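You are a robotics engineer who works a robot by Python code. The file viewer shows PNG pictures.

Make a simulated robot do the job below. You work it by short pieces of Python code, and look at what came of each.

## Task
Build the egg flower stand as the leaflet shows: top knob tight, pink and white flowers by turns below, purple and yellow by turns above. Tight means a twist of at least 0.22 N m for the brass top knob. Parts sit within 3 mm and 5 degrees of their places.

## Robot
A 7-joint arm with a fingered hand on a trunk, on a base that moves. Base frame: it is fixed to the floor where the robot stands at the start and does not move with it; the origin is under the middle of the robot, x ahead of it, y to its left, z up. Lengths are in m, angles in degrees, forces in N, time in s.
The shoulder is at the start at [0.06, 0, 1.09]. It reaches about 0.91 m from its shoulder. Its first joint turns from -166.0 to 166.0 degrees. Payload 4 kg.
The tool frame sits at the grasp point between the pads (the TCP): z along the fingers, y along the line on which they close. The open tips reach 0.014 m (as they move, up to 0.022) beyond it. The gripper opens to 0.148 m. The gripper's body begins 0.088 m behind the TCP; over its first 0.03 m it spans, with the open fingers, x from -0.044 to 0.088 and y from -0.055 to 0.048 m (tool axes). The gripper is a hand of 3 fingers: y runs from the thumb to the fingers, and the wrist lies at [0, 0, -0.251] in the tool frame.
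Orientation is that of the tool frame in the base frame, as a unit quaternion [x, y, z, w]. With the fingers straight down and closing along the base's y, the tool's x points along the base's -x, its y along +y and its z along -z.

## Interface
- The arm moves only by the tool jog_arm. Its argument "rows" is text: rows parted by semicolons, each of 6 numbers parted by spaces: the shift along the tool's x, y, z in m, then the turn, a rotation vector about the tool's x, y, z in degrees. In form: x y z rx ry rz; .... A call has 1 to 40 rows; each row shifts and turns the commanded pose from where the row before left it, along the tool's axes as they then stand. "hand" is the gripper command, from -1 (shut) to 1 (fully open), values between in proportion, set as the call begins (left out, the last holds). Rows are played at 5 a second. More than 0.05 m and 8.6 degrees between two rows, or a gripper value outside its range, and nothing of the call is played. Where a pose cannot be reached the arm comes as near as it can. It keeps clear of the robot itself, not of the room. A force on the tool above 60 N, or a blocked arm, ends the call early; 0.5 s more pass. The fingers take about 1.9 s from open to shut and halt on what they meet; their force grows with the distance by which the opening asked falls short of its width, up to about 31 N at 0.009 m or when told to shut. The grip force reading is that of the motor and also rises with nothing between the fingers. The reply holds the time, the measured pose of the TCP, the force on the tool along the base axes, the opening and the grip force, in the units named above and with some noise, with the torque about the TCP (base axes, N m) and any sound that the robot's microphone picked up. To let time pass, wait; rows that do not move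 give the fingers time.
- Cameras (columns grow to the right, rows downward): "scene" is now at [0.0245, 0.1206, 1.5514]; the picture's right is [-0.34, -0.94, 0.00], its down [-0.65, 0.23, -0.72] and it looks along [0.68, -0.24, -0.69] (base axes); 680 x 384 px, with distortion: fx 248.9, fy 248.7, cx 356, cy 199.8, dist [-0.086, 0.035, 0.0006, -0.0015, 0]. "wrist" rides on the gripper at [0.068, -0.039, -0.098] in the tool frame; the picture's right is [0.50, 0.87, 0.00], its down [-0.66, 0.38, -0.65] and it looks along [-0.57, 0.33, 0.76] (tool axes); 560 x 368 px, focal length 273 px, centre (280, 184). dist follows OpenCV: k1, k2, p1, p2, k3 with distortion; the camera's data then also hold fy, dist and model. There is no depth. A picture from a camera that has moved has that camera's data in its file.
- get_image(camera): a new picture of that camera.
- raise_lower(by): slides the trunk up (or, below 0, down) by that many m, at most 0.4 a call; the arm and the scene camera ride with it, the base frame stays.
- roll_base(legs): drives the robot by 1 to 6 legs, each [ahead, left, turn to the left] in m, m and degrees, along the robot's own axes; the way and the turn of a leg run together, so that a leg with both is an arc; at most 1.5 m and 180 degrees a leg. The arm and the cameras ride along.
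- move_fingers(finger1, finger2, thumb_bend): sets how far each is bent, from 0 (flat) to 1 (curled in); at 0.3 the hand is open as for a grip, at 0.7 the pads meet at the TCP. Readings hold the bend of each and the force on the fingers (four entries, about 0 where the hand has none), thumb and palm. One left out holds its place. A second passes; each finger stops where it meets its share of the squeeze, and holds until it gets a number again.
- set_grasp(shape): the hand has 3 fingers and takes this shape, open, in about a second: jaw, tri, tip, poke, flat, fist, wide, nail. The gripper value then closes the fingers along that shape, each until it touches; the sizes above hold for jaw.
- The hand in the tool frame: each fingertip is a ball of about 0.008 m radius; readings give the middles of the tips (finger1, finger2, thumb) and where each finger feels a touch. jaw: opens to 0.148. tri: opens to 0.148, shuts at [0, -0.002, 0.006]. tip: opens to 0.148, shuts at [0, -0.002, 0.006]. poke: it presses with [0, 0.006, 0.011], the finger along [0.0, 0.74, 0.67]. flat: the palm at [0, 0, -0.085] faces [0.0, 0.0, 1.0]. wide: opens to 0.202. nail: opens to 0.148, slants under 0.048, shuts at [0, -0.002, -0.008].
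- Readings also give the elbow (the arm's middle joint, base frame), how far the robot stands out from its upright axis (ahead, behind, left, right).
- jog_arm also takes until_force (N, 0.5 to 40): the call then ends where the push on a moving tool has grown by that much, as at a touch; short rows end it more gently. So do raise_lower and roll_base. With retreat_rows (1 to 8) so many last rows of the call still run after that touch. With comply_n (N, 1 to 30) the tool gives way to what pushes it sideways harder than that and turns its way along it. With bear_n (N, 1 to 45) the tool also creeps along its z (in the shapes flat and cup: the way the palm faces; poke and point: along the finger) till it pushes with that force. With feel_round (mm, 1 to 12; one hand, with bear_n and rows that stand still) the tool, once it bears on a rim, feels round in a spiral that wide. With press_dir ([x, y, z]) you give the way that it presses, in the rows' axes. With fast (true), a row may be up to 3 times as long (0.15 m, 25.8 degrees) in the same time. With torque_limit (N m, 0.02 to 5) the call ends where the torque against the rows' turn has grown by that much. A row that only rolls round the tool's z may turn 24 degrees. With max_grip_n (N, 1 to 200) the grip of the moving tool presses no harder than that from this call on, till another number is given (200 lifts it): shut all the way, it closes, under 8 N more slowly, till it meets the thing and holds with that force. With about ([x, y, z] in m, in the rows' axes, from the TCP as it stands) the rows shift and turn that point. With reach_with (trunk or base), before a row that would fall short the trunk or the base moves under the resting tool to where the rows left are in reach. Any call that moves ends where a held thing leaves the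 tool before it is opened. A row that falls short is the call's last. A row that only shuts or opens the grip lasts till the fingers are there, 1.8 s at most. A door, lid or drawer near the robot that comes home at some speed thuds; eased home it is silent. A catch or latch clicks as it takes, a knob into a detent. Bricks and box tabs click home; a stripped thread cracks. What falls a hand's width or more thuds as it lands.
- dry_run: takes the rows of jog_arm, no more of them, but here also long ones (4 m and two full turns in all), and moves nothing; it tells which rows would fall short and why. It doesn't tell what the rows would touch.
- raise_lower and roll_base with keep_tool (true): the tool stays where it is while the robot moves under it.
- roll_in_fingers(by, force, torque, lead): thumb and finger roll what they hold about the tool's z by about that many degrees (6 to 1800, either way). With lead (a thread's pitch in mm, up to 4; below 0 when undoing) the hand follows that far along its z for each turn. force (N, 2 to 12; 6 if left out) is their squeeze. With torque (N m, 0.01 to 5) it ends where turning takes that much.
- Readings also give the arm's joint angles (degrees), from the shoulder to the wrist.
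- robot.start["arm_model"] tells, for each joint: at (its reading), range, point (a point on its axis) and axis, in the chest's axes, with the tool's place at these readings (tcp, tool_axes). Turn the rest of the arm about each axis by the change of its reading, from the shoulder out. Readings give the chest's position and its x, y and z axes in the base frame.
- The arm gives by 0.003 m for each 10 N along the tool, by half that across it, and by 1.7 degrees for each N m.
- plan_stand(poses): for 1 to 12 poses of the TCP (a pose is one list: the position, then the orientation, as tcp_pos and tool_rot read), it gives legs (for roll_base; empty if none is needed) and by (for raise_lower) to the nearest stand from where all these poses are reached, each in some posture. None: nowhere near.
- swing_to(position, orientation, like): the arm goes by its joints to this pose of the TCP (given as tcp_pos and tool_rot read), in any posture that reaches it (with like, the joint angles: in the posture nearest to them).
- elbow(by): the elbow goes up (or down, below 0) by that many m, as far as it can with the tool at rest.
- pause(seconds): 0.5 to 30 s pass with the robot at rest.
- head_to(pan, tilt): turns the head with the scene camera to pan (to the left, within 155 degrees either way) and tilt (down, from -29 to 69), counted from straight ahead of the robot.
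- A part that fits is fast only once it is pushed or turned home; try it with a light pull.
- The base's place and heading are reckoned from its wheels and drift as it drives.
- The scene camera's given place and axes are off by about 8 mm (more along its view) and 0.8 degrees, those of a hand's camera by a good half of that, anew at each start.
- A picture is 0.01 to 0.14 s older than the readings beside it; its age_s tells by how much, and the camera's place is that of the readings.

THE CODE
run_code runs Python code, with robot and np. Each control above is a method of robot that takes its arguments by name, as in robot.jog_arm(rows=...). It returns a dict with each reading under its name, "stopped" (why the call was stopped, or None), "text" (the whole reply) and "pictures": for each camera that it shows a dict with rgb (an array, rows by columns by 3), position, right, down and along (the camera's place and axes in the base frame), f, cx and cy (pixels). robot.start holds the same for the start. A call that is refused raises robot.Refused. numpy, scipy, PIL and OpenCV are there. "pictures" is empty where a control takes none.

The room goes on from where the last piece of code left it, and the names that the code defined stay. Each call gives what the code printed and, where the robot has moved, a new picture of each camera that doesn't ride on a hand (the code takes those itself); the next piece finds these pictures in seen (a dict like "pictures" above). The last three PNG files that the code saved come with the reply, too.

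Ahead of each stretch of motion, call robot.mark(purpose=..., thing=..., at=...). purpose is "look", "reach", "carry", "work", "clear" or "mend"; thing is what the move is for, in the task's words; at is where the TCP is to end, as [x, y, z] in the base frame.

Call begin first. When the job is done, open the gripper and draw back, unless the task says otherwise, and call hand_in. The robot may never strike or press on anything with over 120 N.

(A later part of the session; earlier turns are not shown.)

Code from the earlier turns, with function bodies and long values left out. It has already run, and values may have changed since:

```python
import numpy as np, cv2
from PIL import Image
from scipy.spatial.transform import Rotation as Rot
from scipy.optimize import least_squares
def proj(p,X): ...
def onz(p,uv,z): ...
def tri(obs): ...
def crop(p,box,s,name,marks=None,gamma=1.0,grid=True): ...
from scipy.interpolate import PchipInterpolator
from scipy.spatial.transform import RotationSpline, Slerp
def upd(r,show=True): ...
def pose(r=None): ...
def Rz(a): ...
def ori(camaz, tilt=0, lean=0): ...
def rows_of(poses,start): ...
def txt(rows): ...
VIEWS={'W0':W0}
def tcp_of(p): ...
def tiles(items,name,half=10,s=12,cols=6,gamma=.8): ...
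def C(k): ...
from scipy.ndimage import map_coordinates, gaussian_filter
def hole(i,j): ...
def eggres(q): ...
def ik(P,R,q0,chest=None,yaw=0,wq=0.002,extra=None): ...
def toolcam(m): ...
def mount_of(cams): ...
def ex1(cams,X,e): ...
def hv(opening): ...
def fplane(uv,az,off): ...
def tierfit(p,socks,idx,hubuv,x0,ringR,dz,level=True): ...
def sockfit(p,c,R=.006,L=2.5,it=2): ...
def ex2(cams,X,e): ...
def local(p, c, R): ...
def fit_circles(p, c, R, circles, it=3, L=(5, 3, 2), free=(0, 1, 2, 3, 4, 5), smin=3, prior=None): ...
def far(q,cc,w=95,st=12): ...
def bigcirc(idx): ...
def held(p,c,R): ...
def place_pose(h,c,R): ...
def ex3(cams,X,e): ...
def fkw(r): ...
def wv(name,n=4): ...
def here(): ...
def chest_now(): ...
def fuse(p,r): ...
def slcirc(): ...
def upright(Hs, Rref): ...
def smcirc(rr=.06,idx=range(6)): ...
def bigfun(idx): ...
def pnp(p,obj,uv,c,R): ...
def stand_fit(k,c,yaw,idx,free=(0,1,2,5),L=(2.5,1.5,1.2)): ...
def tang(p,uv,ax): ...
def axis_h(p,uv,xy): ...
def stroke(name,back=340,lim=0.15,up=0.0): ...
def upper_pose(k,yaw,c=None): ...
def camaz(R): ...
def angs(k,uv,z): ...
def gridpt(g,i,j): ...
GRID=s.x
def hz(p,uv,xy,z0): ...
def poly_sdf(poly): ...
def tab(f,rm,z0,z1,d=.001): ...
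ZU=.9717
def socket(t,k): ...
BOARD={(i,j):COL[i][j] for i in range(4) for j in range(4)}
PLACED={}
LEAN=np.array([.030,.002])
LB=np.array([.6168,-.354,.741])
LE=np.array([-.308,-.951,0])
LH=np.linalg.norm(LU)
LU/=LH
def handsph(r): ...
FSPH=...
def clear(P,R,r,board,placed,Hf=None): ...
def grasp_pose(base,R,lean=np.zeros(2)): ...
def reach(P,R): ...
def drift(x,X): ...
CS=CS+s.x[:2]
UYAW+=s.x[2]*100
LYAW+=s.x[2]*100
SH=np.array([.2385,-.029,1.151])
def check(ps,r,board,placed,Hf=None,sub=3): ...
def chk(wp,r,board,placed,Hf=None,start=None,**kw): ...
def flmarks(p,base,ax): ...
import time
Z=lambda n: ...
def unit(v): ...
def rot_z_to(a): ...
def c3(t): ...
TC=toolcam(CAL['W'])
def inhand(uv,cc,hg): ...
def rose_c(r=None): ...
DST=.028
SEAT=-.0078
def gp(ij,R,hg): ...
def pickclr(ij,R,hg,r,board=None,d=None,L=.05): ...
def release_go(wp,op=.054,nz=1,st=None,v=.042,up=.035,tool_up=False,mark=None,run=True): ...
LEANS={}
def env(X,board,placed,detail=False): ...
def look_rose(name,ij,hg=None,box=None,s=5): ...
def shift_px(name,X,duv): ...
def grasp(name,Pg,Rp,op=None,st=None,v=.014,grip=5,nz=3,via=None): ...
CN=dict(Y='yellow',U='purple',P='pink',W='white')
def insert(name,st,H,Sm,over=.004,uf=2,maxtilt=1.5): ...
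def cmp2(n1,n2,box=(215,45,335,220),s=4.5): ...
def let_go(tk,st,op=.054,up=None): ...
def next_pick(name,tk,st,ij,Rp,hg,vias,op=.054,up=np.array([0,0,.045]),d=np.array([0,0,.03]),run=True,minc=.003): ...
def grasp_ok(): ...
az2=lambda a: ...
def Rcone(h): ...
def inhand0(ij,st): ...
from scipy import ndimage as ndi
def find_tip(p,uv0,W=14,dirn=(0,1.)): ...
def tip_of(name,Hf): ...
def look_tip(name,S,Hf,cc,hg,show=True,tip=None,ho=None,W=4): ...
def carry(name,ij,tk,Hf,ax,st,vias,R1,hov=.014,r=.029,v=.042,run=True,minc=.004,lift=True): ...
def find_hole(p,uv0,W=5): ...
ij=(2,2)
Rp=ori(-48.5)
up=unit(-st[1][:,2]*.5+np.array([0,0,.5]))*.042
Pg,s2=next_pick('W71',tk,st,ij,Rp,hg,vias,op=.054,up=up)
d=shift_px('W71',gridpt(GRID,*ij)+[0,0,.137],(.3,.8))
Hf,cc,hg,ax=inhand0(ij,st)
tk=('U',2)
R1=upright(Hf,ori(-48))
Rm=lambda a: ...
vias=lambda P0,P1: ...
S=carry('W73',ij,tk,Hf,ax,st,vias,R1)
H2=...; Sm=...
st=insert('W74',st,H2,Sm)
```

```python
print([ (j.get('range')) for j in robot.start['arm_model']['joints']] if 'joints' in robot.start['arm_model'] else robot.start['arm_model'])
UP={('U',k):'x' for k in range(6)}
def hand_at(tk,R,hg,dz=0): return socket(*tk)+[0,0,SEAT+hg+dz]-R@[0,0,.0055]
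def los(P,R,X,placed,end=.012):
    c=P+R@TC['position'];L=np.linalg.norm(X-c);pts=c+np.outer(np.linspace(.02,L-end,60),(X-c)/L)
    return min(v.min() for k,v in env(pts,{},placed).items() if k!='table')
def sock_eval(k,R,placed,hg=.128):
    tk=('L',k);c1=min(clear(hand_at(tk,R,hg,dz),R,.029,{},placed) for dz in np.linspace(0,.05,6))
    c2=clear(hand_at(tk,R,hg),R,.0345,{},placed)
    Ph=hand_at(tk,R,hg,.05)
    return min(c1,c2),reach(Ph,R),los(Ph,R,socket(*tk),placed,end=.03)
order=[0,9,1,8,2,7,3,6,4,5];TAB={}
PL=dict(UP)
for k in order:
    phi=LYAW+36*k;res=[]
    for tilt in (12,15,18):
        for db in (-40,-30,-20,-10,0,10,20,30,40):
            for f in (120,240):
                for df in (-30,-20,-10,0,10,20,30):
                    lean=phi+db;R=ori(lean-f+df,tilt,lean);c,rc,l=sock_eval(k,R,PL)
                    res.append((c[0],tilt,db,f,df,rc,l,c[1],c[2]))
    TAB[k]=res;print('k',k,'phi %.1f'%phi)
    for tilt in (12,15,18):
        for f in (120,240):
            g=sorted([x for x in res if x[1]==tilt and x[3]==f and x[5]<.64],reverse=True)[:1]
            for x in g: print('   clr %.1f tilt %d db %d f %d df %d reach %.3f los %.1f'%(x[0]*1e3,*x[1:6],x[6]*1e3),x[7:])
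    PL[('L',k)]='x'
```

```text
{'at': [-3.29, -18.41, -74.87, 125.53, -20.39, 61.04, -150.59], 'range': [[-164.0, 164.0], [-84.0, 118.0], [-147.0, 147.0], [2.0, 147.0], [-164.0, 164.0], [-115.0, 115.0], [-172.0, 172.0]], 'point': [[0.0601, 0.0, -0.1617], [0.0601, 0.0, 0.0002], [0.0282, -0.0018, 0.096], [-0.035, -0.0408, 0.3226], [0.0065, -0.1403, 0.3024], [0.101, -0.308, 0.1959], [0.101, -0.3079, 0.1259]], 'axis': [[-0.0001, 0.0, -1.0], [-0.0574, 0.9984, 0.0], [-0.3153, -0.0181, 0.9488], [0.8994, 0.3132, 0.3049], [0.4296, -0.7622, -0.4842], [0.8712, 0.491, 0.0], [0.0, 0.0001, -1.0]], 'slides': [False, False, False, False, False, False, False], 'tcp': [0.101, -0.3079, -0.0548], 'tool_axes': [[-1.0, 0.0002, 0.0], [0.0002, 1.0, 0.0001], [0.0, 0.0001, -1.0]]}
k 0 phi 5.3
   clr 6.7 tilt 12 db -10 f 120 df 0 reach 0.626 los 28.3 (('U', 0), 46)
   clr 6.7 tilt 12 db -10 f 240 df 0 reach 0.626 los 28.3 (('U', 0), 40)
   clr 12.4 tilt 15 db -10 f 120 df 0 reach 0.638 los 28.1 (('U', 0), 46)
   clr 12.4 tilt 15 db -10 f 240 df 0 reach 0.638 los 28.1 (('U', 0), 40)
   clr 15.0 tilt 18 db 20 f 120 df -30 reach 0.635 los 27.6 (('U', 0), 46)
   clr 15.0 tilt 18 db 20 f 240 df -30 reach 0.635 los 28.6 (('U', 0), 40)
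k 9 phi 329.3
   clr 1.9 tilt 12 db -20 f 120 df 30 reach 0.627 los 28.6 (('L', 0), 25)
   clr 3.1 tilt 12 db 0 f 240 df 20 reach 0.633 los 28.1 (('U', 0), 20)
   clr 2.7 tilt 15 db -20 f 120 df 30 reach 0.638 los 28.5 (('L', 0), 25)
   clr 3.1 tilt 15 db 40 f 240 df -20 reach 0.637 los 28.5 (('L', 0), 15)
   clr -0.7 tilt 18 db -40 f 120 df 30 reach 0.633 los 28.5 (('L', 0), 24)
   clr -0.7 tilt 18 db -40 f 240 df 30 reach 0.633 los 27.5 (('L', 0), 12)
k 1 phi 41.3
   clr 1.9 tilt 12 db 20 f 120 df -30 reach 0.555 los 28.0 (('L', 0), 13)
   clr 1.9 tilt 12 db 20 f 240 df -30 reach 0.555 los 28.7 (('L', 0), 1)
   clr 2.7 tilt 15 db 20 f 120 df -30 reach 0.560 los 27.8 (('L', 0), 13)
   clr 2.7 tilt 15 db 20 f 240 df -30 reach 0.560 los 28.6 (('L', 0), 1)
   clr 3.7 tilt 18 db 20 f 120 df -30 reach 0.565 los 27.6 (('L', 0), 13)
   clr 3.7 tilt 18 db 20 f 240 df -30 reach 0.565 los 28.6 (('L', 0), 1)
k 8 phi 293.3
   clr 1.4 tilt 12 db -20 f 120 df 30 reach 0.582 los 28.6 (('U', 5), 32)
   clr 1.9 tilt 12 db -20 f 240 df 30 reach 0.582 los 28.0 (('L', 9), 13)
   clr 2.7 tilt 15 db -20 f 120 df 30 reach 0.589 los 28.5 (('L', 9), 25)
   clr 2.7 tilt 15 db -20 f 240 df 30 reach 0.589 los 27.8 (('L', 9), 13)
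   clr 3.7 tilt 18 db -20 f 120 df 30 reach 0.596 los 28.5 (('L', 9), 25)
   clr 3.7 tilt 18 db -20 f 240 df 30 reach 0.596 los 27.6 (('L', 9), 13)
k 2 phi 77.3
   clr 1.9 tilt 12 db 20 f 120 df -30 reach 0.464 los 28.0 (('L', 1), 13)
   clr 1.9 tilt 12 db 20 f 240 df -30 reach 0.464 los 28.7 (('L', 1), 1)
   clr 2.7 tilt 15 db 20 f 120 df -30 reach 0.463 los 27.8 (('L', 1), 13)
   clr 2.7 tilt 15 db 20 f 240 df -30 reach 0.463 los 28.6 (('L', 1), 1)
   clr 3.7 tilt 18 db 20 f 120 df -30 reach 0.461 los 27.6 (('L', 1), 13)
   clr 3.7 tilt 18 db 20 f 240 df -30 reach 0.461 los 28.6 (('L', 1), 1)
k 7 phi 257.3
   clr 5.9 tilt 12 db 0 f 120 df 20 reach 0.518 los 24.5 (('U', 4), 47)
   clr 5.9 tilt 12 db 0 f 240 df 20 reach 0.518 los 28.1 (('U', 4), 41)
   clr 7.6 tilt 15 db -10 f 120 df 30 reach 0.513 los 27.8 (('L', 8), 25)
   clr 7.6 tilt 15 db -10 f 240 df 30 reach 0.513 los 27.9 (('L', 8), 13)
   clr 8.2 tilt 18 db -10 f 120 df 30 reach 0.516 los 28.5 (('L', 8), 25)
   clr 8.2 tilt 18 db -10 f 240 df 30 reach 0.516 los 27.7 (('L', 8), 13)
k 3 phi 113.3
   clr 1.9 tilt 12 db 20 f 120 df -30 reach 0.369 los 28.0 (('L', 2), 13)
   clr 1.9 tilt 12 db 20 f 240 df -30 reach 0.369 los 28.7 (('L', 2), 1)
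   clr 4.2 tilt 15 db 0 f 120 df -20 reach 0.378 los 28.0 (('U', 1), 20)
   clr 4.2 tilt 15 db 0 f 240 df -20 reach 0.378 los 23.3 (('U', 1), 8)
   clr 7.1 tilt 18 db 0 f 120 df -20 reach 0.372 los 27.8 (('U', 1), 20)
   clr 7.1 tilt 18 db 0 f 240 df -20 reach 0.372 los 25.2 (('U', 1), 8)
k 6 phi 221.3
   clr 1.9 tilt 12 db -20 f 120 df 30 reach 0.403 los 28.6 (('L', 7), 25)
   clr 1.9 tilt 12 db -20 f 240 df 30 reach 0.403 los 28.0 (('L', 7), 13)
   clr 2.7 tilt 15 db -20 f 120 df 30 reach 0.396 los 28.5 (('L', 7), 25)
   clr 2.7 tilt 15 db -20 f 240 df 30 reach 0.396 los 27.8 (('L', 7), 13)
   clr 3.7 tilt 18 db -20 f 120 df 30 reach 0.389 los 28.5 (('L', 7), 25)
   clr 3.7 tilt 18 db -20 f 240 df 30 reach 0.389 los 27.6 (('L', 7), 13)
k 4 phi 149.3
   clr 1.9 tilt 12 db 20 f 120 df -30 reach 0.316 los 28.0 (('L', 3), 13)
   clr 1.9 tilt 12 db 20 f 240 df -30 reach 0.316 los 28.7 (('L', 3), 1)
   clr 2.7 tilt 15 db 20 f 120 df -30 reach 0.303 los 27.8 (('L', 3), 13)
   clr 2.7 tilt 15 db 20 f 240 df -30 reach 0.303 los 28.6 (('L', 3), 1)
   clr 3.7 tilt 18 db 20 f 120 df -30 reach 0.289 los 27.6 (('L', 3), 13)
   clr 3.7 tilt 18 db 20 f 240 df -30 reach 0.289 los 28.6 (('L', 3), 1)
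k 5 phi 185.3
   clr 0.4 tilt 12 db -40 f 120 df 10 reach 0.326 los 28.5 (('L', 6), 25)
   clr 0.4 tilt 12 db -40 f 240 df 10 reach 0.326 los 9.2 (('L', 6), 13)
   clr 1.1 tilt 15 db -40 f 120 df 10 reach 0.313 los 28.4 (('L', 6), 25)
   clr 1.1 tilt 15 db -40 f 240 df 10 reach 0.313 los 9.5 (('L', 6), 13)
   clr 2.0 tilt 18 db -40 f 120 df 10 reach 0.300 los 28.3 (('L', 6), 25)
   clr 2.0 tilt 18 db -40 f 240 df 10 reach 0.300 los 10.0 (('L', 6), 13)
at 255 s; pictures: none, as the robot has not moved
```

```python
from scipy.optimize import minimize
def make_fl():
    d=.00025;rs=np.arange(0,.09,d);zs=np.arange(-.06,.22,d);Rr,Zz=np.meshgrid(rs,zs,indexing='ij')
    m=(Rr<=.002)&(Zz>-.028)&(Zz<.13)
    m|=(Rr/.0212)**2+((Zz-.075)/.031)**2<=1
    m|=(Rr<=.0205)&(abs(Zz-.113)<.003)
    m|=(Rr**2+(Zz-.137)**2<=.024**2)&(Zz<=.137)
    m|=(Zz>.136)&(Zz<=.143)&(Rr<=.024-(Zz-.137).clip(0)/.006*.016)
    T=(ndi.distance_transform_edt(~m)-ndi.distance_transform_edt(m))*d
    def g(r,z):
        i=np.clip(r/d,0,len(rs)-1);j=np.clip((z-zs[0])/d,0,len(zs)-1)
        return map_coordinates(T,[i,j],order=1)+np.maximum(0,np.maximum(r-rs[-1],np.maximum(zs[0]-z,z-zs[-1])))*.5
    return g
fl_sdf=make_fl()
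_hs0=handsph if '_hs0' not in globals() else _hs0
_HC={}
def handsph(r):
    if r not in _HC:
        S_=_hs0(r).copy()
        for f in range(3): S_[12*f:12*f+5,3]-=.0008
        _HC[r]=S_
    return _HC[r]
HC=.137
def Rcone(h): return np.sqrt(.024**2-np.minimum(np.asarray(h)-HC,0)**2)
def gp(ij,R,hg): return gridpt(GRID,*ij)+np.r_[LEANS.get(ij,LEAN)*HC,HC]+R@[0,0,HC-hg-.0055]
def hand_at(tk,R,hg,dz=0): return socket(*tk)+[0,0,SEAT+HC+dz]+R@[0,0,HC-hg-.0055]
def near(k,PL):
    S_=socket('L',k);return {t:v for t,v in PL.items() if np.linalg.norm((socket(*t)-S_)[:2])<.13}
def sock_eval(k,R,placed,hg=.128):
    tk=('L',k);c1=min(clear(hand_at(tk,R,hg,dz),R,.0285,{},placed) for dz in (.012,.025,.038,.05))
    c2=clear(hand_at(tk,R,hg),R,.0325,{},placed)
    return c1,c2,reach(hand_at(tk,R,hg,.05),R),reach(hand_at(tk,R,hg),R)
def opt_sock(k,PL,f,tmax=18,rmax=.638,rmin=.30,hg=.128):
    phi=LYAW+36*k;N=near(k,PL)
    def cost(x):
        tilt=min(x[0],tmax);R=ori(phi-f+x[2],tilt,phi+x[1]);c1,c2,r1,r2=sock_eval(k,R,N,hg)
        return -min(c1[0],c2[0],.012)*1e3+max(0,r1-rmax)*2e3+max(0,rmin-r2)*2e3+abs(x[0]-tilt)+.02*tilt+.003*abs(x[2]-x[1])
    best=min((minimize(cost,x0,method='Nelder-Mead',options=dict(xatol=.3,fatol=.02,maxfev=120,initial_simplex=np.array(x0)+np.r_[[[0,0,0]],np.diag([-2,10,5])])) for x0 in ([17,-20,10],[17,20,-10],[17,0,0])),key=lambda s:s.fun)
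    x=best.x;tilt=min(x[0],tmax);R=ori(phi-f+x[2],tilt,phi+x[1]);return (tilt,phi+x[1],phi-f+x[2]),sock_eval(k,R,N,hg),x
t0=time.time();PL=dict(UP);OPT={}
for k in order:
    o,e,x=opt_sock(k,PL,240);OPT[k]=o
    print(k,'tilt %.1f db %.1f dyaw %.1f'%tuple(x),'carry %.1f'%(e[0][0]*1e3),e[0][1:],'open %.1f'%(e[1][0]*1e3),e[1][1:],'reach %.3f %.3f'%e[2:])
    PL[('L',k)]='x'
print(time.time()-t0)
```

```text
0 tilt 16.1 db -1.7 dyaw -5.5 carry 12.0 (('U', 0), 41) open 14.7 (('U', 0), 58) reach 0.638 0.631
9 tilt 18.0 db -32.5 dyaw 17.0 carry 9.3 (('U', 0), 20) open 7.4 (('L', 0), 13) reach 0.638 0.631
1 tilt 18.0 db 17.5 dyaw -11.7 carry 4.2 (('U', 0), 5) open 4.2 (('L', 0), 1) reach 0.567 0.559
8 tilt 18.0 db -16.9 dyaw 10.4 carry 3.5 (('U', 5), 17) open 3.5 (('L', 9), 13) reach 0.598 0.590
2 tilt 18.0 db 29.2 dyaw -13.2 carry 5.3 (('U', 1), 1) open 5.3 (('L', 1), 1) reach 0.449 0.439
7 tilt 18.0 db -23.5 dyaw 18.9 carry 8.2 (('U', 4), 13) open 8.2 (('L', 8), 13) reach 0.498 0.489
3 tilt 18.0 db 8.1 dyaw -17.0 carry 8.1 (('U', 1), 8) open 6.8 (('U', 1), 8) reach 0.364 0.351
6 tilt 18.0 db -13.4 dyaw 12.7 carry 4.5 (('U', 4), 17) open 4.5 (('L', 7), 13) reach 0.398 0.387
4 tilt 13.0 db 31.3 dyaw -9.2 carry 2.2 (('U', 2), 8) open 2.2 (('L', 3), 2) reach 0.316 0.300
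5 tilt 18.0 db 2.6 dyaw 0.7 carry 6.6 (('L', 4), 0) open -2.6 (('L', 4), 2) reach 0.318 0.303
25.55832529067993
at 255 s; pictures: none, as the robot has not moved
```

```python
items=[]
for n,ks in [('W73',(0,4)),('W74',(0,4,5)),('W69',(5,)),('W70',(5,)),('W63',(0,1)),('W64',(0,)),('W59',(5,)),('W60',(5,))]:
    for k in ks:
        u=proj(C(n),socket('U',k)+[0,0,SEAT+.141])
        if 10<u[0]<550 and 10<u[1]<358: items.append(('%s k%d'%(n,k),VIEWS[n],u))
tiles(items,'w.png',half=24,s=5,cols=5,gamma=.55)
print([(a,np.round(c,1)) for a,b,c in items])
p=VIEWS['W74'];q=C('W74');m=np.concatenate([flmarks(q,socket('U',k)+[0,0,SEAT],[0,0,1])[:48] for k in (0,1,3,4,5)])
crop(p,(100,40,460,320),3.2,'w2.png',marks=m,gamma=.6);
```

```text
[('W73 k0', array([336.3, 221.2])), ('W73 k4', array([211. , 224.8])), ('W74 k0', array([350.1, 279.3])), ('W74 k4', array([200.2, 284.3])), ('W74 k5', array([276.2, 301.3])), ('W69 k5', array([430.3,  81.3])), ('W70 k5', array([491.4, 130.9])), ('W63 k0', array([442.3, 130.4])), ('W63 k1', array([496.2,  15.6])), ('W64 k0', array([493.6, 185.2])), ('W59 k5', array([364. , 217.8])), ('W60 k5', array([384.9, 276.4]))]
at 255 s; pictures: w.png, w2.png
```

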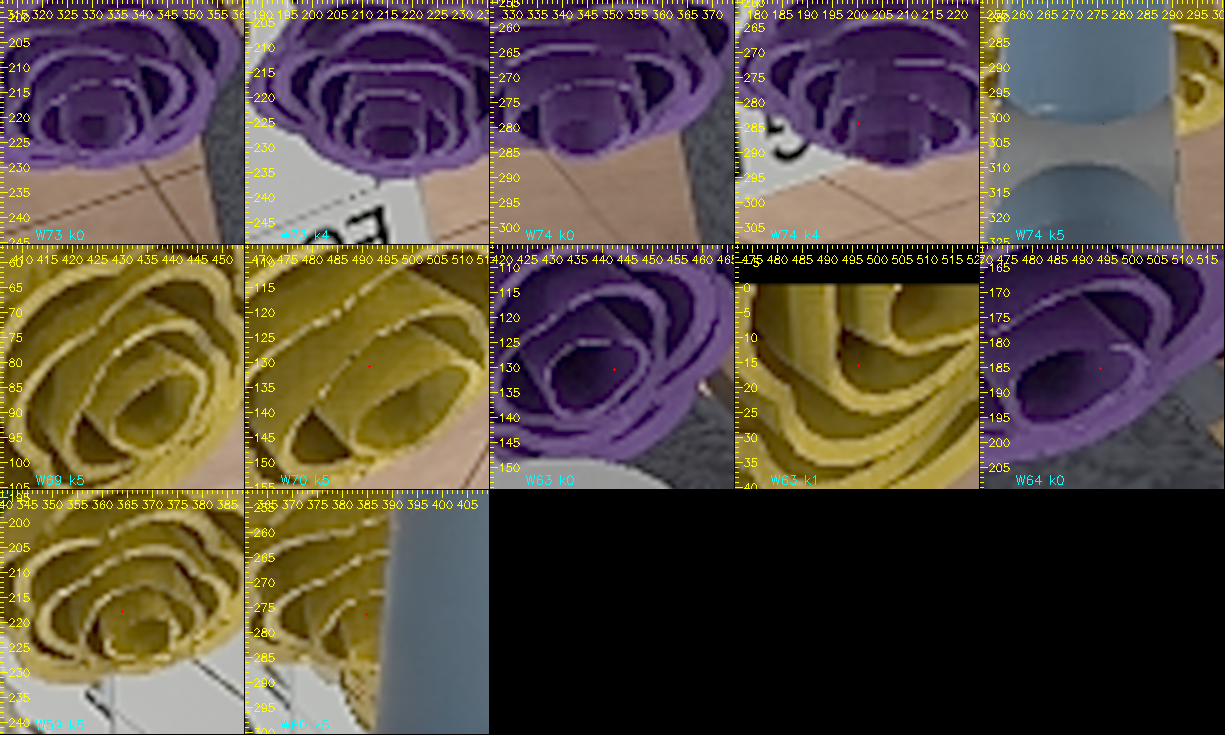

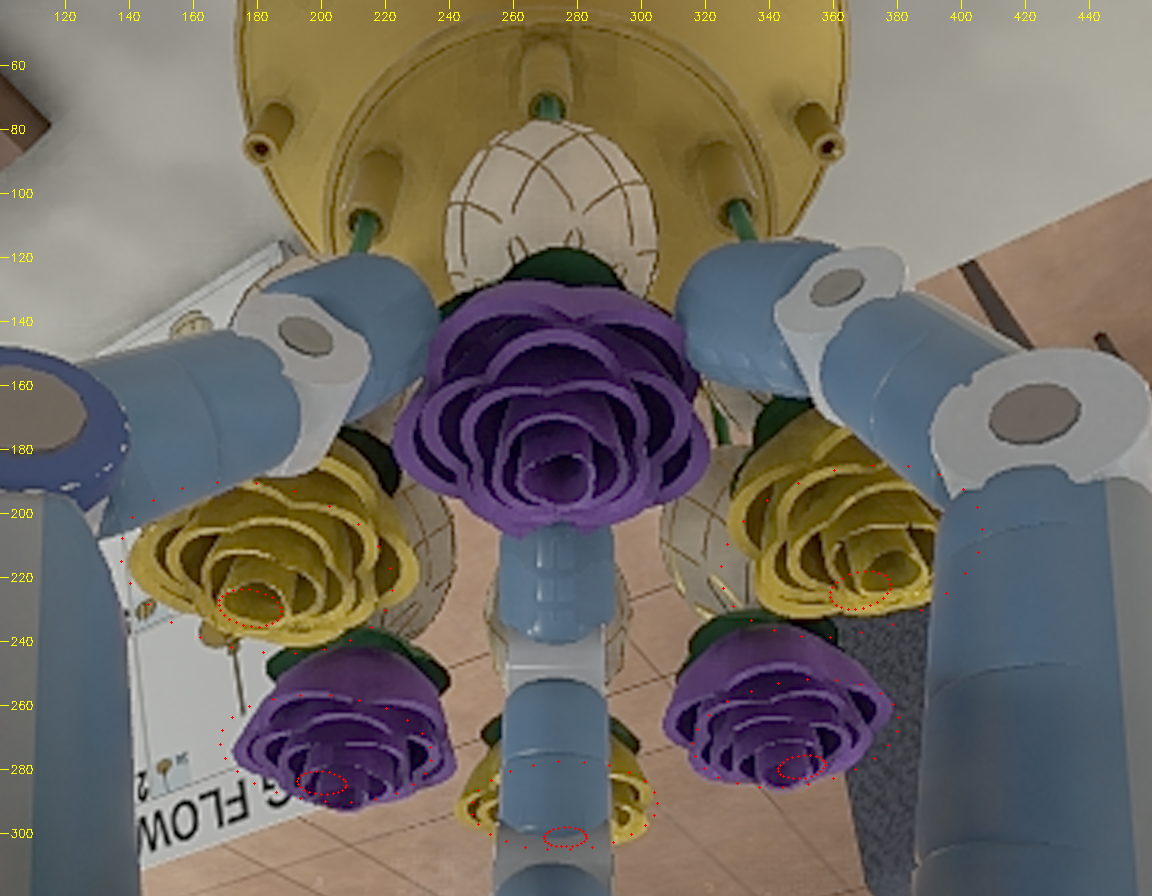

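```python
obs={0:[('W73',(329.5,222)),('W74',(343.5,281)),('W63',(438.5,132)),('W64',(489,188))],4:[('W73',(216,227)),('W74',(207,288))],5:[('W69',(436.5,89.5)),('W70',(500,140)),('W59',(368,222.5))],1:[('W74',(375.5,216.5))],3:[('W74',(179.5,228))]}
for k,o in obs.items():
    S_=socket('U',k)
    if len(o)>2: X,e=tri([(C(n),np.array(u,float)) for n,u in o]);print(k,'tri',(X-S_)*1e3)
    X=np.mean([onz(C(n),np.array(u,float),ZU+SEAT+.1425) for n,u in o],0);L=(X-S_)[:2]/.17;LEANS[('U',k)]=L
    print(k,(X-S_)*1e3,'lean deg',np.degrees(np.linalg.norm(L)),'radial mm',(X-S_)[:2]@az2(UYAW+60*k)[:2]*1e3)
```

```text
0 tri [ -5.0403  -2.2759 136.0891]
0 [ -3.3247  -2.5804 134.7   ] lean deg 1.4184171349347157 radial mm -3.802380575069934
4 [  4.3728   1.4628 134.7   ] lean deg 1.5540759442992125 radial mm -2.7141571833970524
5 tri [  1.3764  -4.1407 136.5139]
5 [  2.2543  -6.2574 134.7   ] lean deg 2.2416508038572096 radial mm 6.139277359194181
1 [ -4.1583   6.9236 134.7   ] lean deg 2.7220212801250736 radial mm 5.3461276920126
3 [ -0.6473   3.8071 134.7   ] lean deg 1.3015474598113936 radial mm -0.1878495575294613
at 255 s; pictures: none, as the robot has not moved
```

```python
for k,o in obs.items():
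    S_=socket('U',k);X=np.mean([onz(C(n),np.array(u,float),ZU+.136) for n,u in o],0);LEANS[('U',k)]=(X-S_)[:2]/.172;print(k,(X-S_)[:2]*1e3)
order=[0,9,8,7,6,1,2,3,4,5]
def opt_sock(k,PL,f,tmax=17.5,rmax=.636,rmin=.305,hg=.128,dfmax=35):
    phi=LYAW+36*k;N=near(k,PL)
    def cost(x):
        tilt=min(x[0],tmax);R=ori(phi-f+x[2],tilt,phi+x[1]);c1,c2,r1,r2=sock_eval(k,R,N,hg)
        return -min(c1[0],c2[0],.010)*1e3+max(0,r1-rmax)*2e3+max(0,rmin-r2)*2e3+abs(x[0]-tilt)+.05*tilt+.01*abs(x[2]-x[1])+.3*max(0,abs(x[2]-x[1])-dfmax)
    best=min((minimize(cost,x0,method='Nelder-Mead',options=dict(xatol=.3,fatol=.02,maxfev=140,initial_simplex=np.array(x0)+np.r_[[[0,0,0]],np.diag([-2,10,5])])) for x0 in ([17,-20,10],[17,20,-10],[17,0,0])),key=lambda s:s.fun)
    x=best.x;tilt=min(x[0],tmax);R=ori(phi-f+x[2],tilt,phi+x[1]);return (tilt,phi+x[1],phi-f+x[2]),sock_eval(k,R,N,hg),x
PL=dict(UP);OPT={}
for k in order:
    o,e,x=opt_sock(k,PL,120);OPT[k]=(o[0],x[1],x[2])
    print(k,'tilt %.1f db %.1f dyaw %.1f'%tuple(x),'carry %.1f'%(e[0][0]*1e3),e[0][1:],'open %.1f'%(e[1][0]*1e3),e[1][1:],'reach %.3f %.3f'%e[2:])
    PL[('L',k)]='x'
def appr(R): return unit(-R[:,2]*.5+np.array([0,0,.5]))
def torso(P,R,r=.035):
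    S_=handsph(r);X=P+S_[:,:3]@R.T;m=X[:,2]<1.12
    return (np.linalg.norm(X[m,:2]-[.178,-.029],axis=1)-S_[m,3]).min()-.21
def pick_eval(ij,R,board,hg=.128,r=.034):
    B={k:v for k,v in board.items() if k!=ij and abs(k[0]-ij[0])<2 and abs(k[1]-ij[1])<2};P=gp(ij,R,hg);d=appr(R)
    return min(clear(P+d*s,R,r,B,{})[0] for s in (0,.012,.025)),reach(P,R),torso(P,R)
print({ij:np.round(gridpt(GRID,*ij)[:2],3) for ij in BOARD})
```

```text
0 [-4.9955 -2.0198]
4 [3.3964 3.3604]
5 [ 1.7395 -4.7224]
1 [-5.7355  7.5577]
3 [-1.2013  5.4665]
0 tilt 11.1 db -5.9 dyaw -5.8 carry 10.0 (('U', 0), 46) open 11.5 (('U', 0), 64) reach 0.620 0.612
9 tilt 14.6 db -17.0 dyaw 18.0 carry 8.3 (('U', 5), 47) open 7.0 (('U', 0), 32) reach 0.636 0.628
8 tilt 17.5 db -11.5 dyaw 9.8 carry 2.9 (('U', 5), 29) open 2.9 (('L', 9), 26) reach 0.602 0.594
7 tilt 16.7 db -11.7 dyaw 21.4 carry 9.3 (('U', 4), 25) open 9.3 (('L', 8), 25) reach 0.512 0.503
6 tilt 17.5 db -9.6 dyaw 15.1 carry 6.7 (('U', 4), 31) open 5.6 (('U', 4), 32) reach 0.404 0.392
1 tilt 17.5 db 9.4 dyaw -15.9 carry 6.6 (('U', 0), 17) open 6.1 (('L', 0), 14) reach 0.575 0.567
2 tilt 16.9 db 13.2 dyaw -15.1 carry 5.7 (('U', 1), 13) open 5.7 (('L', 1), 13) reach 0.470 0.460
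3 tilt 17.5 db 11.1 dyaw -13.3 carry 4.7 (('U', 1), 20) open 4.7 (('L', 2), 13) reach 0.362 0.349
4 tilt 11.7 db -1.1 dyaw -11.3 carry 1.7 (('U', 2), 17) open 1.7 (('L', 3), 14) reach 0.321 0.305
5 tilt 17.5 db 15.4 dyaw 4.6 carry 6.1 (('L', 4), 12) open -2.4 (('L', 6), 27) reach 0.331 0.317
{(0, 0): array([ 0.469, -0.388]), (0, 3): array([ 0.404, -0.581]), (1, 1): array([ 0.383, -0.43 ]), (1, 2): array([ 0.361, -0.495]), (1, 3): array([ 0.339, -0.559]), (2, 0): array([ 0.341, -0.344]), (2, 3): array([ 0.275, -0.537]), (3, 1): array([ 0.254, -0.386]), (3, 2): array([ 0.232, -0.451]), (3, 3): array([ 0.211, -0.515])}
at 255 s; pictures: none, as the robot has not moved
```

```python
PL=dict(UP)
for k in order:
    if k in(4,5): o,e,x=opt_sock(k,PL,120,rmin=.286);OPT[k]=(o[0],x[1],x[2]);print(k,x,e)
    PL[('L',k)]='x'
OPT[0]=(12.5,-5,-5)
def ins_pose(k,f):
    t,db,dy=OPT[k];phi=LYAW+36*k;ca=(phi-f+dy+255)%360-255
    return t,ca,(phi+db)-(phi-f+dy)     # tilt, camaz, lean-camaz
_pc={}
def pe(ij,t,ca,rel,board):
    key=(ij,round(t,1),round(ca%360),round(rel),tuple(sorted(k for k in board if k!=ij and abs(k[0]-ij[0])<2 and abs(k[1]-ij[1])<2)))
    if key not in _pc: _pc[key]=pick_eval(ij,ori(ca,t,ca+rel),board)
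    return _pc[key]
def search(order,board,ca0,width=14):
    beam=[(0,ca0,dict(board),[])]
    for k in order:
        col='W' if k%2==0 else 'P';nb=[]
        for cost,cprev,Bd,seq in beam:
            for ij in [a for a in Bd if Bd[a]==col]:
                for f in(120,240):
                    t,ca,rel=ins_pose(k,f)
                    if ca>95 or ca<-245: continue
                    best=None
                    for cp in range(-280,31,10):
                        turn=(max(abs(cp-cprev),50)+max(abs(ca-cp),50)+.5*max(0,abs(cp-cprev)-130)+.5*max(0,abs(ca-cp)-130))
                        if best is not None and turn>best[0]: continue
                        c,rc,to=pe(ij,t,cp,rel,Bd)
                        if c<.002 or rc<.30 or rc>.62 or to<.025: continue
                        cc_=turn+max(0,.010-c)*8e3
                        if best is None or cc_<best[0]: best=(cc_,cp,c,rc,to)
                    if best: nb.append((cost+best[0],ca,{a:b for a,b in Bd.items() if a!=ij},seq+[(k,ij,f,t,ca,rel)+best[1:]]))
        nb.sort(key=lambda x:x[0]);seen_=set();beam=[]
        for x in nb:
            key=(round(x[1]),tuple(sorted(x[2])))
            if key not in seen_: seen_.add(key);beam.append(x)
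            if len(beam)>=width: break
    return beam[0]
t0=time.time();best=search(order,BOARD,-48);print(best[0],time.time()-t0)
for s_ in best[3]: print('k %d pick %s f %d tilt %.1f ins camaz %.0f rel %.0f | pick camaz %d clr %.4f reach %.3f torso %.3f'%s_,'pick lean',(s_[6]+s_[5]+180)%360-180)
```

```text
4 [ 15.6312  18.2198 -10.2598] ((np.float64(0.0030488999159419047), ('U', 2), 17), (np.float64(0.003049389568857223), ('L', 3), 14), np.float64(0.3019446217003437), np.float64(0.28603480144219195))
5 [17.4996  0.1108  0.0344] ((np.float64(0.00665595972144019), ('L', 4), 13), (np.float64(-0.002750537003646457), ('L', 4), 14), np.float64(0.317120947837285), np.float64(0.30239237918053313))
1000.0 8.953326225280762
k 0 pick (0, 0) f 120 tilt 12.5 ins camaz -120 rel 120 | pick camaz -90 clr 0.0474 reach 0.435 torso 0.177 pick lean 30.0
k 9 pick (2, 0) f 120 tilt 14.6 ins camaz -133 rel 85 | pick camaz -160 clr 0.0134 reach 0.394 torso 0.099 pick lean -74.91693026568964
k 8 pick (1, 1) f 120 tilt 17.5 ins camaz -177 rel 99 | pick camaz -180 clr 0.0169 reach 0.501 torso 0.211 pick lean -81.25924580268818
k 7 pick (1, 2) f 120 tilt 16.7 ins camaz -201 rel 87 | pick camaz -160 clr 0.0135 reach 0.554 torso 0.242 pick lean -73.04595964471747
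k 6 pick (3, 3) f 120 tilt 17.5 ins camaz -244 rel 95 | pick camaz -220 clr 0.0121 reach 0.551 torso 0.236 pick lean -124.63118543967163
k 1 pick (0, 3) f 240 tilt 17.5 ins camaz -215 rel 265 | pick camaz -260 clr 0.0244 reach 0.597 torso 0.322 pick lean 5.371974392608479
k 2 pick (3, 2) f 240 tilt 16.9 ins camaz -178 rel 268 | pick camaz -220 clr 0.0185 reach 0.371 torso 0.126 pick lean 48.37333695923138
k 3 pick (1, 3) f 240 tilt 17.5 ins camaz -140 rel 264 | pick camaz -150 clr 0.0172 reach 0.468 torso 0.232 pick lean 114.36233771007107
k 4 pick (3, 1) f 240 tilt 15.6 ins camaz -101 rel 268 | pick camaz -140 clr 0.1449 reach 0.306 torso 0.054 pick lean 128.47963484783685
k 5 pick (2, 3) f 240 tilt 17.5 ins camaz -55 rel 240 | pick camaz -100 clr 0.1427 reach 0.460 torso 0.181 pick lean 140.0764010458164
at 255 s; pictures: none, as the robot has not moved
```

```python
PLAN={s_[0]:dict(ij=s_[1],f=s_[2],tilt=s_[3],ca=s_[4],rel=s_[5],cp=s_[6]) for s_ in best[3]}
from scipy.sparse import lil_matrix
def body(r,Hf):
    S_=handsph(r)
    if Hf is not None: S_=np.r_[S_,np.c_[Hf[0]+FSPH[:,:3]@Hf[1].T,FSPH[:,3]+np.where(FSPH[:,2]>.12,.0012,0)]]
    return S_
def clr_many(Ps,Rs,S_,board,placed):
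    X=(Ps[:,None]+np.einsum('nij,kj->nki',Rs,S_[:,:3]));n,k=X.shape[:2];Xf=X.reshape(-1,3);e=env(Xf,board,placed)
    e['torso']=np.where(Xf[:,2]<1.12,np.linalg.norm(Xf[:,:2]-[.178,-.029],axis=1)-.215,1)
    return list(e),np.array([v.reshape(n,k)-S_[:,3] for v in e.values()])     # objects, poses, spheres
def smooth_path(A,B,dA,dB,yawA,yawB,Rfun,init,r,Hf,board,placed,M=20,marg=.022,rmax=.638,rmin=.288):
    S_=body(r,Hf);pl=np.array([A]+list(init)+[B]);s=np.r_[0,np.cumsum(np.linalg.norm(np.diff(pl,axis=0),axis=1))];u=np.linspace(0,1,M)
    X0=np.c_[np.array([np.interp(u*s[-1],s,pl[:,i]) for i in range(3)]).T,(yawA+(yawB-yawA)*u)*.003];ds=s[-1]/(M-1)
    uu=np.linspace(0,1,2*M-1)[1:-1]
    _,c=clr_many(np.array([A,B]),np.array([Rfun(yawA,0),Rfun(yawB,1)]),S_,board,placed);cA,cB=c.min(2).T
    def full(x): return np.r_[X0[:1],x.reshape(-1,4),X0[-1:]]
    def f(x):
        X=full(x);Y=np.empty((2*M-1,4));Y[::2]=X;Y[1::2]=(X[1:]+X[:-1])/2;Y=Y[1:-1]
        Rs=np.array([Rfun(y[3]/.003,v) for y,v in zip(Y,uu)]);_,c=clr_many(Y[:,:3],Rs,S_,board,placed)
        m=np.minimum(marg,np.minimum(cA[:,None]+.22*np.linalg.norm(Y[:,:3]-A,axis=1),cB[:,None]+.22*np.linalg.norm(Y[:,:3]-B,axis=1)))
        h=np.sqrt((np.maximum(0,m[:,:,None]-c)**2).sum((0,2))+1e-12)
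        rc=np.linalg.norm(Y[:,:3]-Rs[:,:,2]*.251-SH,axis=1);hr=np.maximum(0,rc-rmax)+np.maximum(0,rmin-rc)
        E=np.r_[[X[0]-np.r_[dA*ds,0]],X,[X[-1]+np.r_[dB*ds,0]]]
        return np.r_[h*4,hr*10,(np.diff(E,2,axis=0)*1.5).ravel(),(np.diff(X,axis=0)*.6).ravel()]
    n=2*M-3;Sp=lil_matrix((2*n+4*M+4*(M-1),4*(M-2)),dtype=int)
    for j in range(M-2):
        node=j+1
        for a in range(4):
            for i in(2*node-2,2*node-1,2*node): Sp[i,4*j+a]=1;Sp[n+i,4*j+a]=1
            for i in(node-1,node,node+1): Sp[2*n+4*i+a,4*j+a]=1
            for i in(node-1,node): Sp[2*n+4*M+4*i+a,4*j+a]=1
    s_=least_squares(f,X0[1:-1].ravel(),jac_sparsity=Sp,x_scale=.02,diff_step=2e-4,max_nfev=40,ftol=1e-4)
    X=full(s_.x);return [(x[:3],Rfun(x[3]/.003,v)) for x,v in zip(X,u)]
def timed(poses,S_,board,placed,v0=.017,v1=.008,vmax=.042,w=7.5,acc=.013,skip=()):
    # spaces the rows along the path: slow at the ends and near things
    Ps=np.array([p for p,_ in poses]);RR=Rot.from_matrix([R for _,R in poses]);seg=np.maximum(np.linalg.norm(np.diff(Ps,axis=0),axis=1),np.degrees((RR[:-1].inv()*RR[1:]).magnitude())*vmax/w)+1e-6
    s=np.r_[0,np.cumsum(seg)];fp=PchipInterpolator(s,Ps);fr=Slerp(s,RR);u=np.linspace(0,s[-1],160);PP=fp(u);QQ=fr(u)
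    d=np.maximum(np.linalg.norm(np.diff(PP,axis=0),axis=1),np.degrees((QQ[:-1].inv()*QQ[1:]).magnitude())*vmax/w)+1e-9
    names,c=clr_many(PP,QQ.as_matrix(),S_,board,placed);c=c.min(2);keep=[i for i,n in enumerate(names) if n not in skip];cm=c[keep].min(0)
    v=np.clip(.008+1.6*cm,.012,vmax);v[0]=min(v[0],v0*.6);v[-1]=v1*.5
    for i in range(1,len(v)): v[i]=min(v[i],np.sqrt(v[i-1]**2+2*acc*d[i-1]))
    for i in range(len(v)-2,-1,-1): v[i]=min(v[i],np.sqrt(v[i+1]**2+2*acc*.7*d[i]))
    T=np.r_[0,np.cumsum(d/((v[1:]+v[:-1])/2))];n=int(np.ceil(T[-1]));ui=np.clip(np.interp(np.arange(1,n+1)/n*T[-1],T,u),0,s[-1])
    rc=np.linalg.norm(PP-QQ.as_matrix()[:,:,2]*.251-SH,axis=1)
    o=np.argsort(c.min(1))[:4];print('rows',n,'len %.2f'%np.linalg.norm(np.diff(PP,axis=0),axis=1).sum(),'reach %.3f-%.3f'%(rc.min(),rc.max()),'least clearance mm:',[(names[i],round(c[i].min()*1e3,1),'at %.2f'%(c[i].argmin()/159)) for i in o])
    return list(zip(fp(ui),fr(ui).as_matrix())),cm.min()
def tiltvec(R): a=-R[:,2];return np.degrees(np.arccos(a[2]))*a[:2]/max(np.linalg.norm(a[:2]),1e-9)
def yaw_of(R,near_):
    t=tiltvec(R);Q=ori(0,np.linalg.norm(t),np.degrees(np.arctan2(t[1],t[0])))
    T_=Q@ori(0).T;y=camaz(T_.T@R)-camaz(ori(0));return y+360*np.round((near_-y)/360)
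def plan_return(tk,st,ca_now,k,init,hg=.128,r=.0345,up=.03,d=.028):
    p=PLAN[k];Rp=ori(p['cp'],p['tilt'],p['cp']+p['rel']);Pg=gp(p['ij'],Rp,hg);dA=appr(st[1]);dB=appr(Rp)
    A=st[0]+dA*up;B=Pg+dB*d;yA=yaw_of(st[1],ca_now);tA,tB=tiltvec(st[1]),tiltvec(Rp)
    def Rfun(y,u):
        w=np.clip((u-.12)/.8,0,1);t=tA+(tB-tA)*w*w*(3-2*w);return ori(y,np.linalg.norm(t),np.degrees(np.arctan2(t[1],t[0])))
    PL=dict(PLACED);PL[tk]='x'
    ps=smooth_path(A,B,dA,-dB,yA,p['cp'],Rfun,init(A,B),r,None,BOARD,PL)
    ps,c=timed([st]+ps,body(r,None),BOARD,PL,skip=[tk]);return ps,c,Pg,Rp
def show_path(ps,st,fn='w2.png'):
    im=np.full((700,760,3),255,np.uint8);T=lambda X:(int(700-(X[1]+.68)*1000),int(690-(X[0]-.18)*1000))
    for ij in BOARD: cv2.circle(im,T(gridpt(GRID,*ij)),24,(0,150,0),1)
    for t in PLACED: cv2.circle(im,T(socket(*t)),24,(150,0,150),1)
    for k in range(10): cv2.circle(im,T(socket('L',k)),5,(150,120,0),1)
    cv2.circle(im,T([.178,-.029]),210,(0,0,200),1);cv2.line(im,T(LB+LU*LH),T(LB+LU*LH+LE*.3),(0,0,0),2);cv2.line(im,T(LB),T(LB+LU*LH),(0,0,0),1)
    for P,R in [st]+ps:
        cv2.circle(im,T(P),3,(255,0,0),-1);cv2.line(im,T(P),T(P-R[:,2]*.15),(255,150,0),1);cv2.putText(im,'%.2f'%P[2],T(P+[0,-.006,0]),0,.35,(0,0,0),1)
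    Image.fromarray(im).save(fn)
t0=time.time();st=tcp_of(VIEWS['W74'])
ps,c,Pg,Rp=plan_return(tk,st,-48,0,lambda A,B:[A+[-.04,-.01,.02],np.array([.5,-.3,1.08]),B+[0,0,.05]]);print(time.time()-t0,c)
show_path(ps,st);print(robot.dry_run(rows=txt(rows_of(ps,st)))['text']);print(np.round(rows_of(ps,st),3))
```

```text
rows 14 len 0.43 reach 0.428-0.459 least clearance mm: [(('U', 2), np.float64(1.1), 'at 0.01'), ((0, 0), np.float64(7.8), 'at 1.00'), (('U', 1), np.float64(12.2), 'at 0.02'), (('U', 3), np.float64(15.0), 'at 0.02')]
7.5556910037994385 0.007811574624058281
every row is in reach
fingertips at the last pose, as now bent (base frame): [[0.5, -0.374, 0.925], [0.476, -0.417, 0.934], [0.452, -0.374, 0.935]]
[[-0.     0.    -0.015  0.     0.    -0.   ]
 [-0.003 -0.004 -0.025  0.     0.     0.597]
 [-0.02  -0.027 -0.013  0.102 -0.03   3.365]
 [-0.026 -0.029  0.003  1.052 -0.389  4.15 ]
 [-0.028 -0.025  0.012  1.718 -0.79   4.396]
 [-0.028 -0.017  0.021  2.023 -1.134  4.731]
 [-0.027 -0.01   0.027  2.019 -1.361  4.834]
 [-0.025 -0.004  0.03   1.82  -1.456  4.792]
 [-0.023 -0.     0.032  1.446 -1.379  4.651]
 [-0.02   0.003  0.033  0.96  -1.065  4.267]
 [-0.013  0.004  0.028  0.404 -0.509  3.112]
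 [-0.007  0.003  0.022  0.057 -0.077  1.858]
 [-0.003  0.002  0.015  0.002 -0.003  0.783]
 [-0.001  0.001  0.008  0.     0.     0.356]]
at 255 s; pictures: scene, w2.png
```

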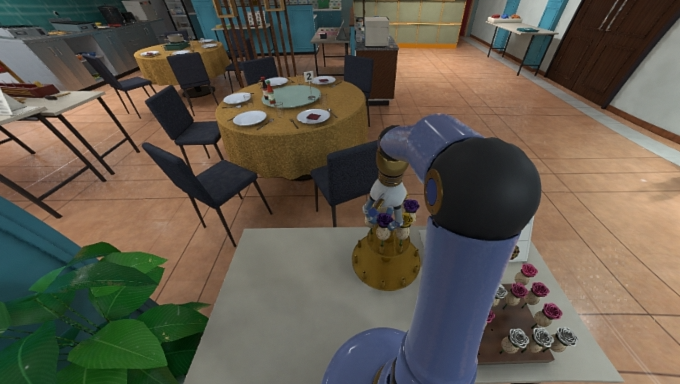

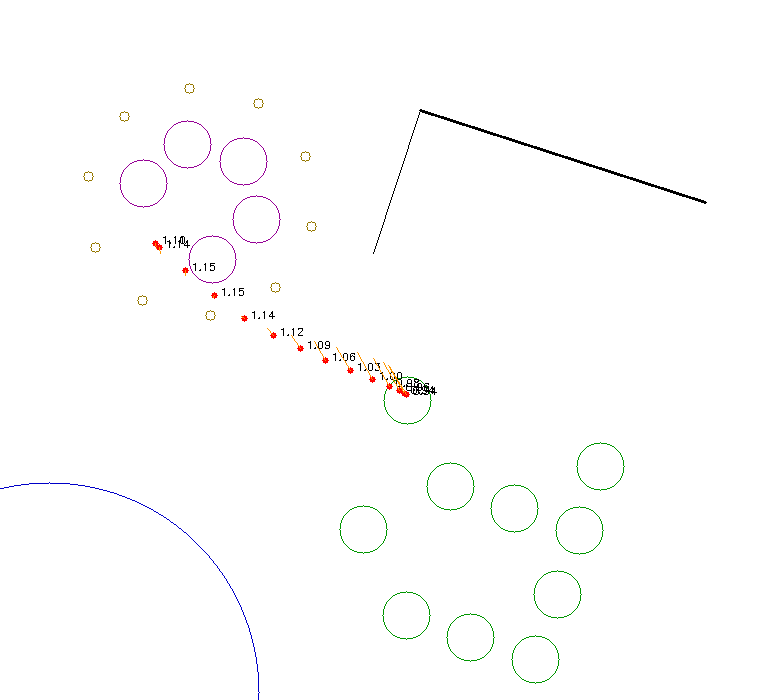

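```python
def polar(a,r,z): return np.r_[CS+az2(a)[:2]*r,z]
def plan_carry(k,Hf,ax,st,ca_now,init,board=None,placed=None,hov=.014,lift=.05,ca=None,r=.029):
    p=PLAN[k];board=BOARD if board is None else board;placed=PLACED if placed is None else placed;B={a:b for a,b in board.items() if a!=p['ij']}
    P0,R0=st;Ru=upright(Hf,R0);y0=yaw_of(Ru,ca_now);ca=p['ca'] if ca is None else ca;dq=Rot.from_matrix(R0@Ru.T).as_rotvec()
    Rfun=lambda y,u:Rz(y-y0)@Rot.from_rotvec(dq*max(0,1-u*4)).as_matrix()@Ru
    R1=Rfun(ca,1);S=socket('L',k);P1=S+[0,0,DST+hov]-R1@Hf[0];dB=unit(az2(LYAW+36*k)*.35+[0,0,1]);A=P0+ax*lift;Bp=P1+dB*.008
    ps=smooth_path(A,Bp,ax,-unit(az2(LYAW+36*k)*.7+[0,0,1]),y0,ca,Rfun,init(A,Bp),r,Hf,B,placed,M=22)
    pre=[(P0+ax*.008,R0),(P0+ax*.021,R0)] if lift>.03 else []
    ps,c=timed((pre[-1:] if pre else [st])+(ps if lift>0 else ps[1:])+[(P1,R1)],body(r,Hf),B,placed,v0=.025 if pre else .017,v1=.006,skip=['table'])
    return pre+ps,c,S,P1,R1
def nominal(k):
    p=PLAN[k];R=ori(p['cp'],p['tilt'],p['cp']+p['rel']);P=gp(p['ij'],R,.128);b0=gridpt(GRID,*p['ij']);ax=unit(np.r_[LEAN,1]);return (R.T@(b0-P),R.T@rot_z_to(ax)),ax,(P,R)
INIT={0:lambda A,B:[polar(-115,.22,1.06),polar(-75,.17,1.07),polar(-35,.15,1.06)]}
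for cp in(-90,-150):
    PLAN[0]['cp']=cp;Hn,an,sn=nominal(0)
    pc,c,S_,P1,R1=plan_carry(0,Hn,an,sn,cp,INIT[0],placed=UP);show_path(pc,sn,'p%d.png'%-cp)
    print(tiltvec(R1),robot.dry_run(rows=txt(rows_of([(sn[0]+[0,0,.1],sn[1]),sn]+pc+[(P1-[0,0,.05],R1)],st)))['text'])
```

```text
rows 21 len 0.57 reach 0.436-0.639 least clearance mm: [('stand', np.float64(11.8), 'at 1.00'), (('U', 0), np.float64(13.7), 'at 1.00'), (('U', 5), np.float64(21.4), 'at 1.00'), (('U', 4), np.float64(21.7), 'at 0.31')]
[10.9492  0.8289] every row is in reach
fingertips at the last pose, as now bent (base frame): [[0.809, -0.17, 0.966], [0.767, -0.196, 0.975], [0.767, -0.147, 0.975]]
rows 16 len 0.50 reach 0.478-0.639 least clearance mm: [('stand', np.float64(11.8), 'at 1.00'), (('U', 0), np.float64(13.7), 'at 1.00'), (('U', 5), np.float64(20.9), 'at 0.74'), ('leaflet', np.float64(21.9), 'at 0.45')]
[11.0734 -0.8992] every row is in reach
fingertips at the last pose, as now bent (base frame): [[0.809, -0.17, 0.966], [0.766, -0.195, 0.974], [0.767, -0.146, 0.975]]
at 255 s; pictures: scene, p90.png, p150.png
```

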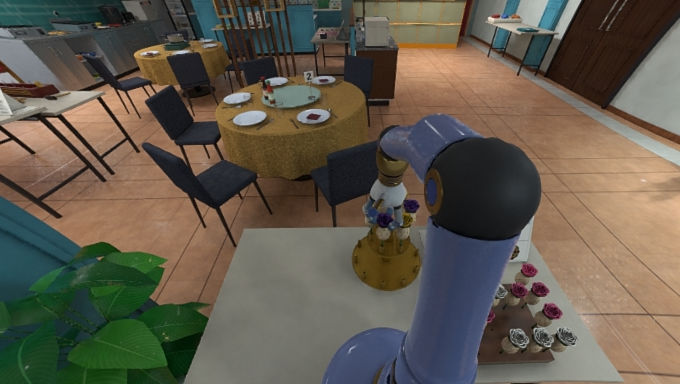

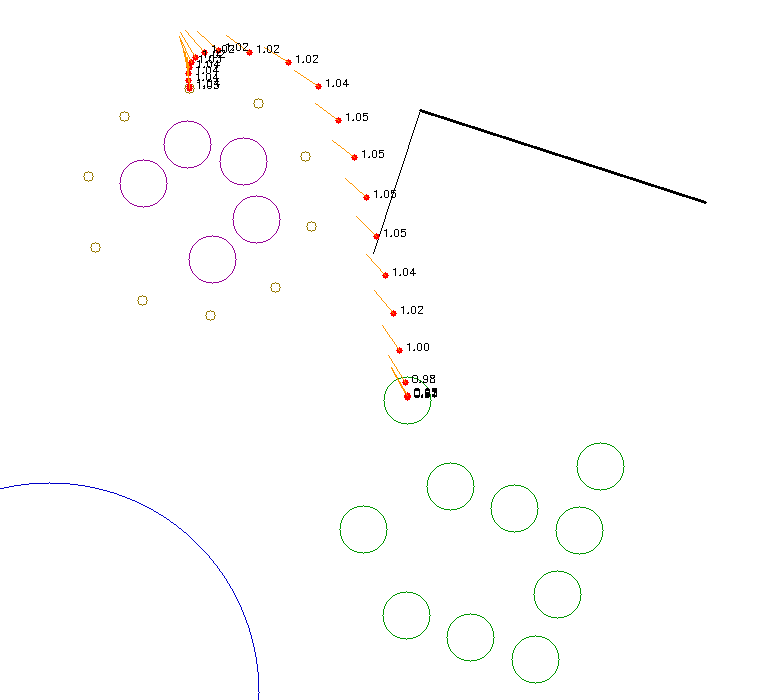

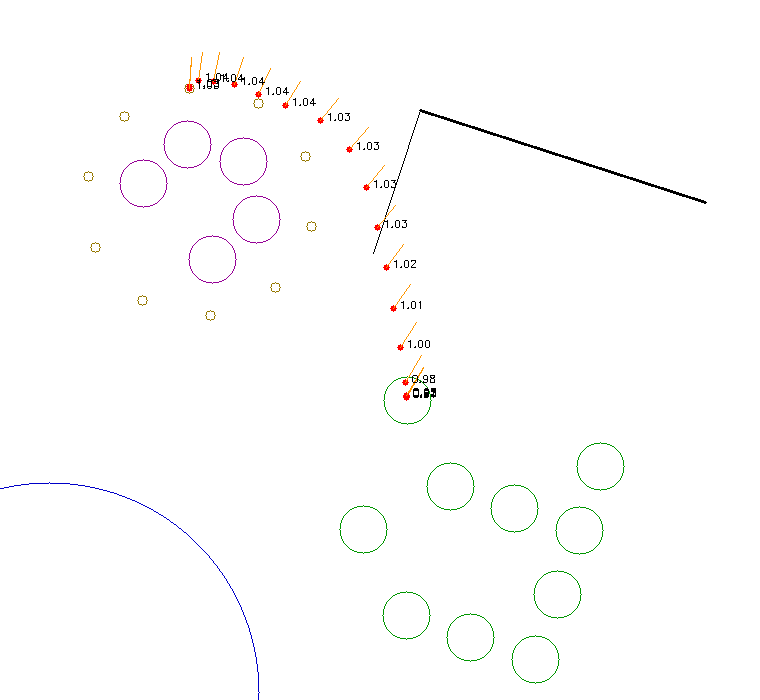

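```python
def pick_R(k): p=PLAN[k];return rot_z_to(np.r_[LEAN,1])@ori(p['cp'],p['tilt'],p['cp']+p['rel'])
def plan_return(tk,st,ca_now,k,init,hg=.128,r=.0345,up=.03,d=.028,dA=None):
    p=PLAN[k];Rp=pick_R(k);Pg=gp(p['ij'],Rp,hg);dA=appr(st[1]) if dA is None else dA;dB=appr(Rp)
    A=st[0]+dA*up;B=Pg+dB*d;yA=yaw_of(st[1],ca_now);yB=yaw_of(Rp,p['cp']);tA,tB=tiltvec(st[1]),tiltvec(Rp)
    cA,cB=[complex(*t)*np.exp(-1j*np.radians(y)) for t,y in((tA,yA),(tB,yB))]    # the tilt rides with the yaw
    def Rfun(y,u):
        w=np.clip((u-.2)/.7,0,1);t=(cA+(cB-cA)*w*w*(3-2*w))*np.exp(1j*np.radians(y));return ori(y,abs(t),np.degrees(np.angle(t)))
    PL=dict(PLACED);PL[tk]='x'
    ps=smooth_path(A,B,dA,-dB,yA,yB,Rfun,init(A,B),r,None,BOARD,PL)
    ps,c=timed([st]+ps,body(r,None),BOARD,PL,skip=[tk]);return ps,c,Pg,Rp
def run_return(name,tk,st,k,ps,Pg,op=.054,op2=None):
    ij=PLAN[k]['ij']
    if tk not in PLACED: let_go(tk,st,op,appr(st[1])*.03)
    robot.mark(purpose='reach',thing=CN[BOARD[ij]]+' flower',at=list(map(float,Pg)))
    upd(robot.jog_arm(rows=txt(rows_of(ps,st))));P,R=pose();print('   err mm',(P-ps[-1][0])*1000)
    s2=look_rose(name,ij);print('to grasp',(s2[0]-Pg)*1e3);return s2
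PLAN[0]['cp']=-150;k=0
ps,c,Pg,Rp=plan_return(tk,st,-48,0,lambda A,B:[A+[-.04,-.01,.02],np.array([.5,-.3,1.08]),B+[0,0,.05]],up=.035)
t=robot.dry_run(rows=txt(rows_of(ps,st)))['text'];print(t)
if c>.005 and t.startswith('every'): s2=run_return('W75',tk,st,k,ps,Pg)
```

```text
rows 18 len 0.44 reach 0.441-0.485 least clearance mm: [(('U', 2), np.float64(1.1), 'at 0.01'), ((0, 0), np.float64(7.2), 'at 1.00'), (('U', 1), np.float64(12.2), 'at 0.01'), (('U', 3), np.float64(15.0), 'at 0.01')]
every row is in reach
fingertips at the last pose, as now bent (base frame): [[0.499, -0.403, 0.924], [0.45, -0.404, 0.935], [0.476, -0.362, 0.935]]
t 255.9 stop None P [0.6268, -0.136, 1.0987] F [0.0, -0.9, -0.5] T [-0.02, -0.02, 0.0] open 0.0529 grip 0.0 [0.0, 0.0, 0.1, 0.1, 0.0, 0.1] q [29.5, 10.3, 15.2, 109.4, -2.4, 58.7, -25.3]
t 260.0 stop None P [0.4765, -0.3896, 0.9369] F [-0.2, -0.7, -0.3] T [-0.01, 0.0, 0.0] open 0.0538 grip 0.1 [0.0, 0.0, 0.1, 0.1, 0.0, 0.0] q [46.4, 38.6, -8.8, 98.7, -1.2, 55.3, 37.3]
   err mm [ 0.5983 -1.2401  0.6717]
to grasp [ 4.1036 -2.1542 28.5378]
at 260 s; pictures: scene, w.png
```

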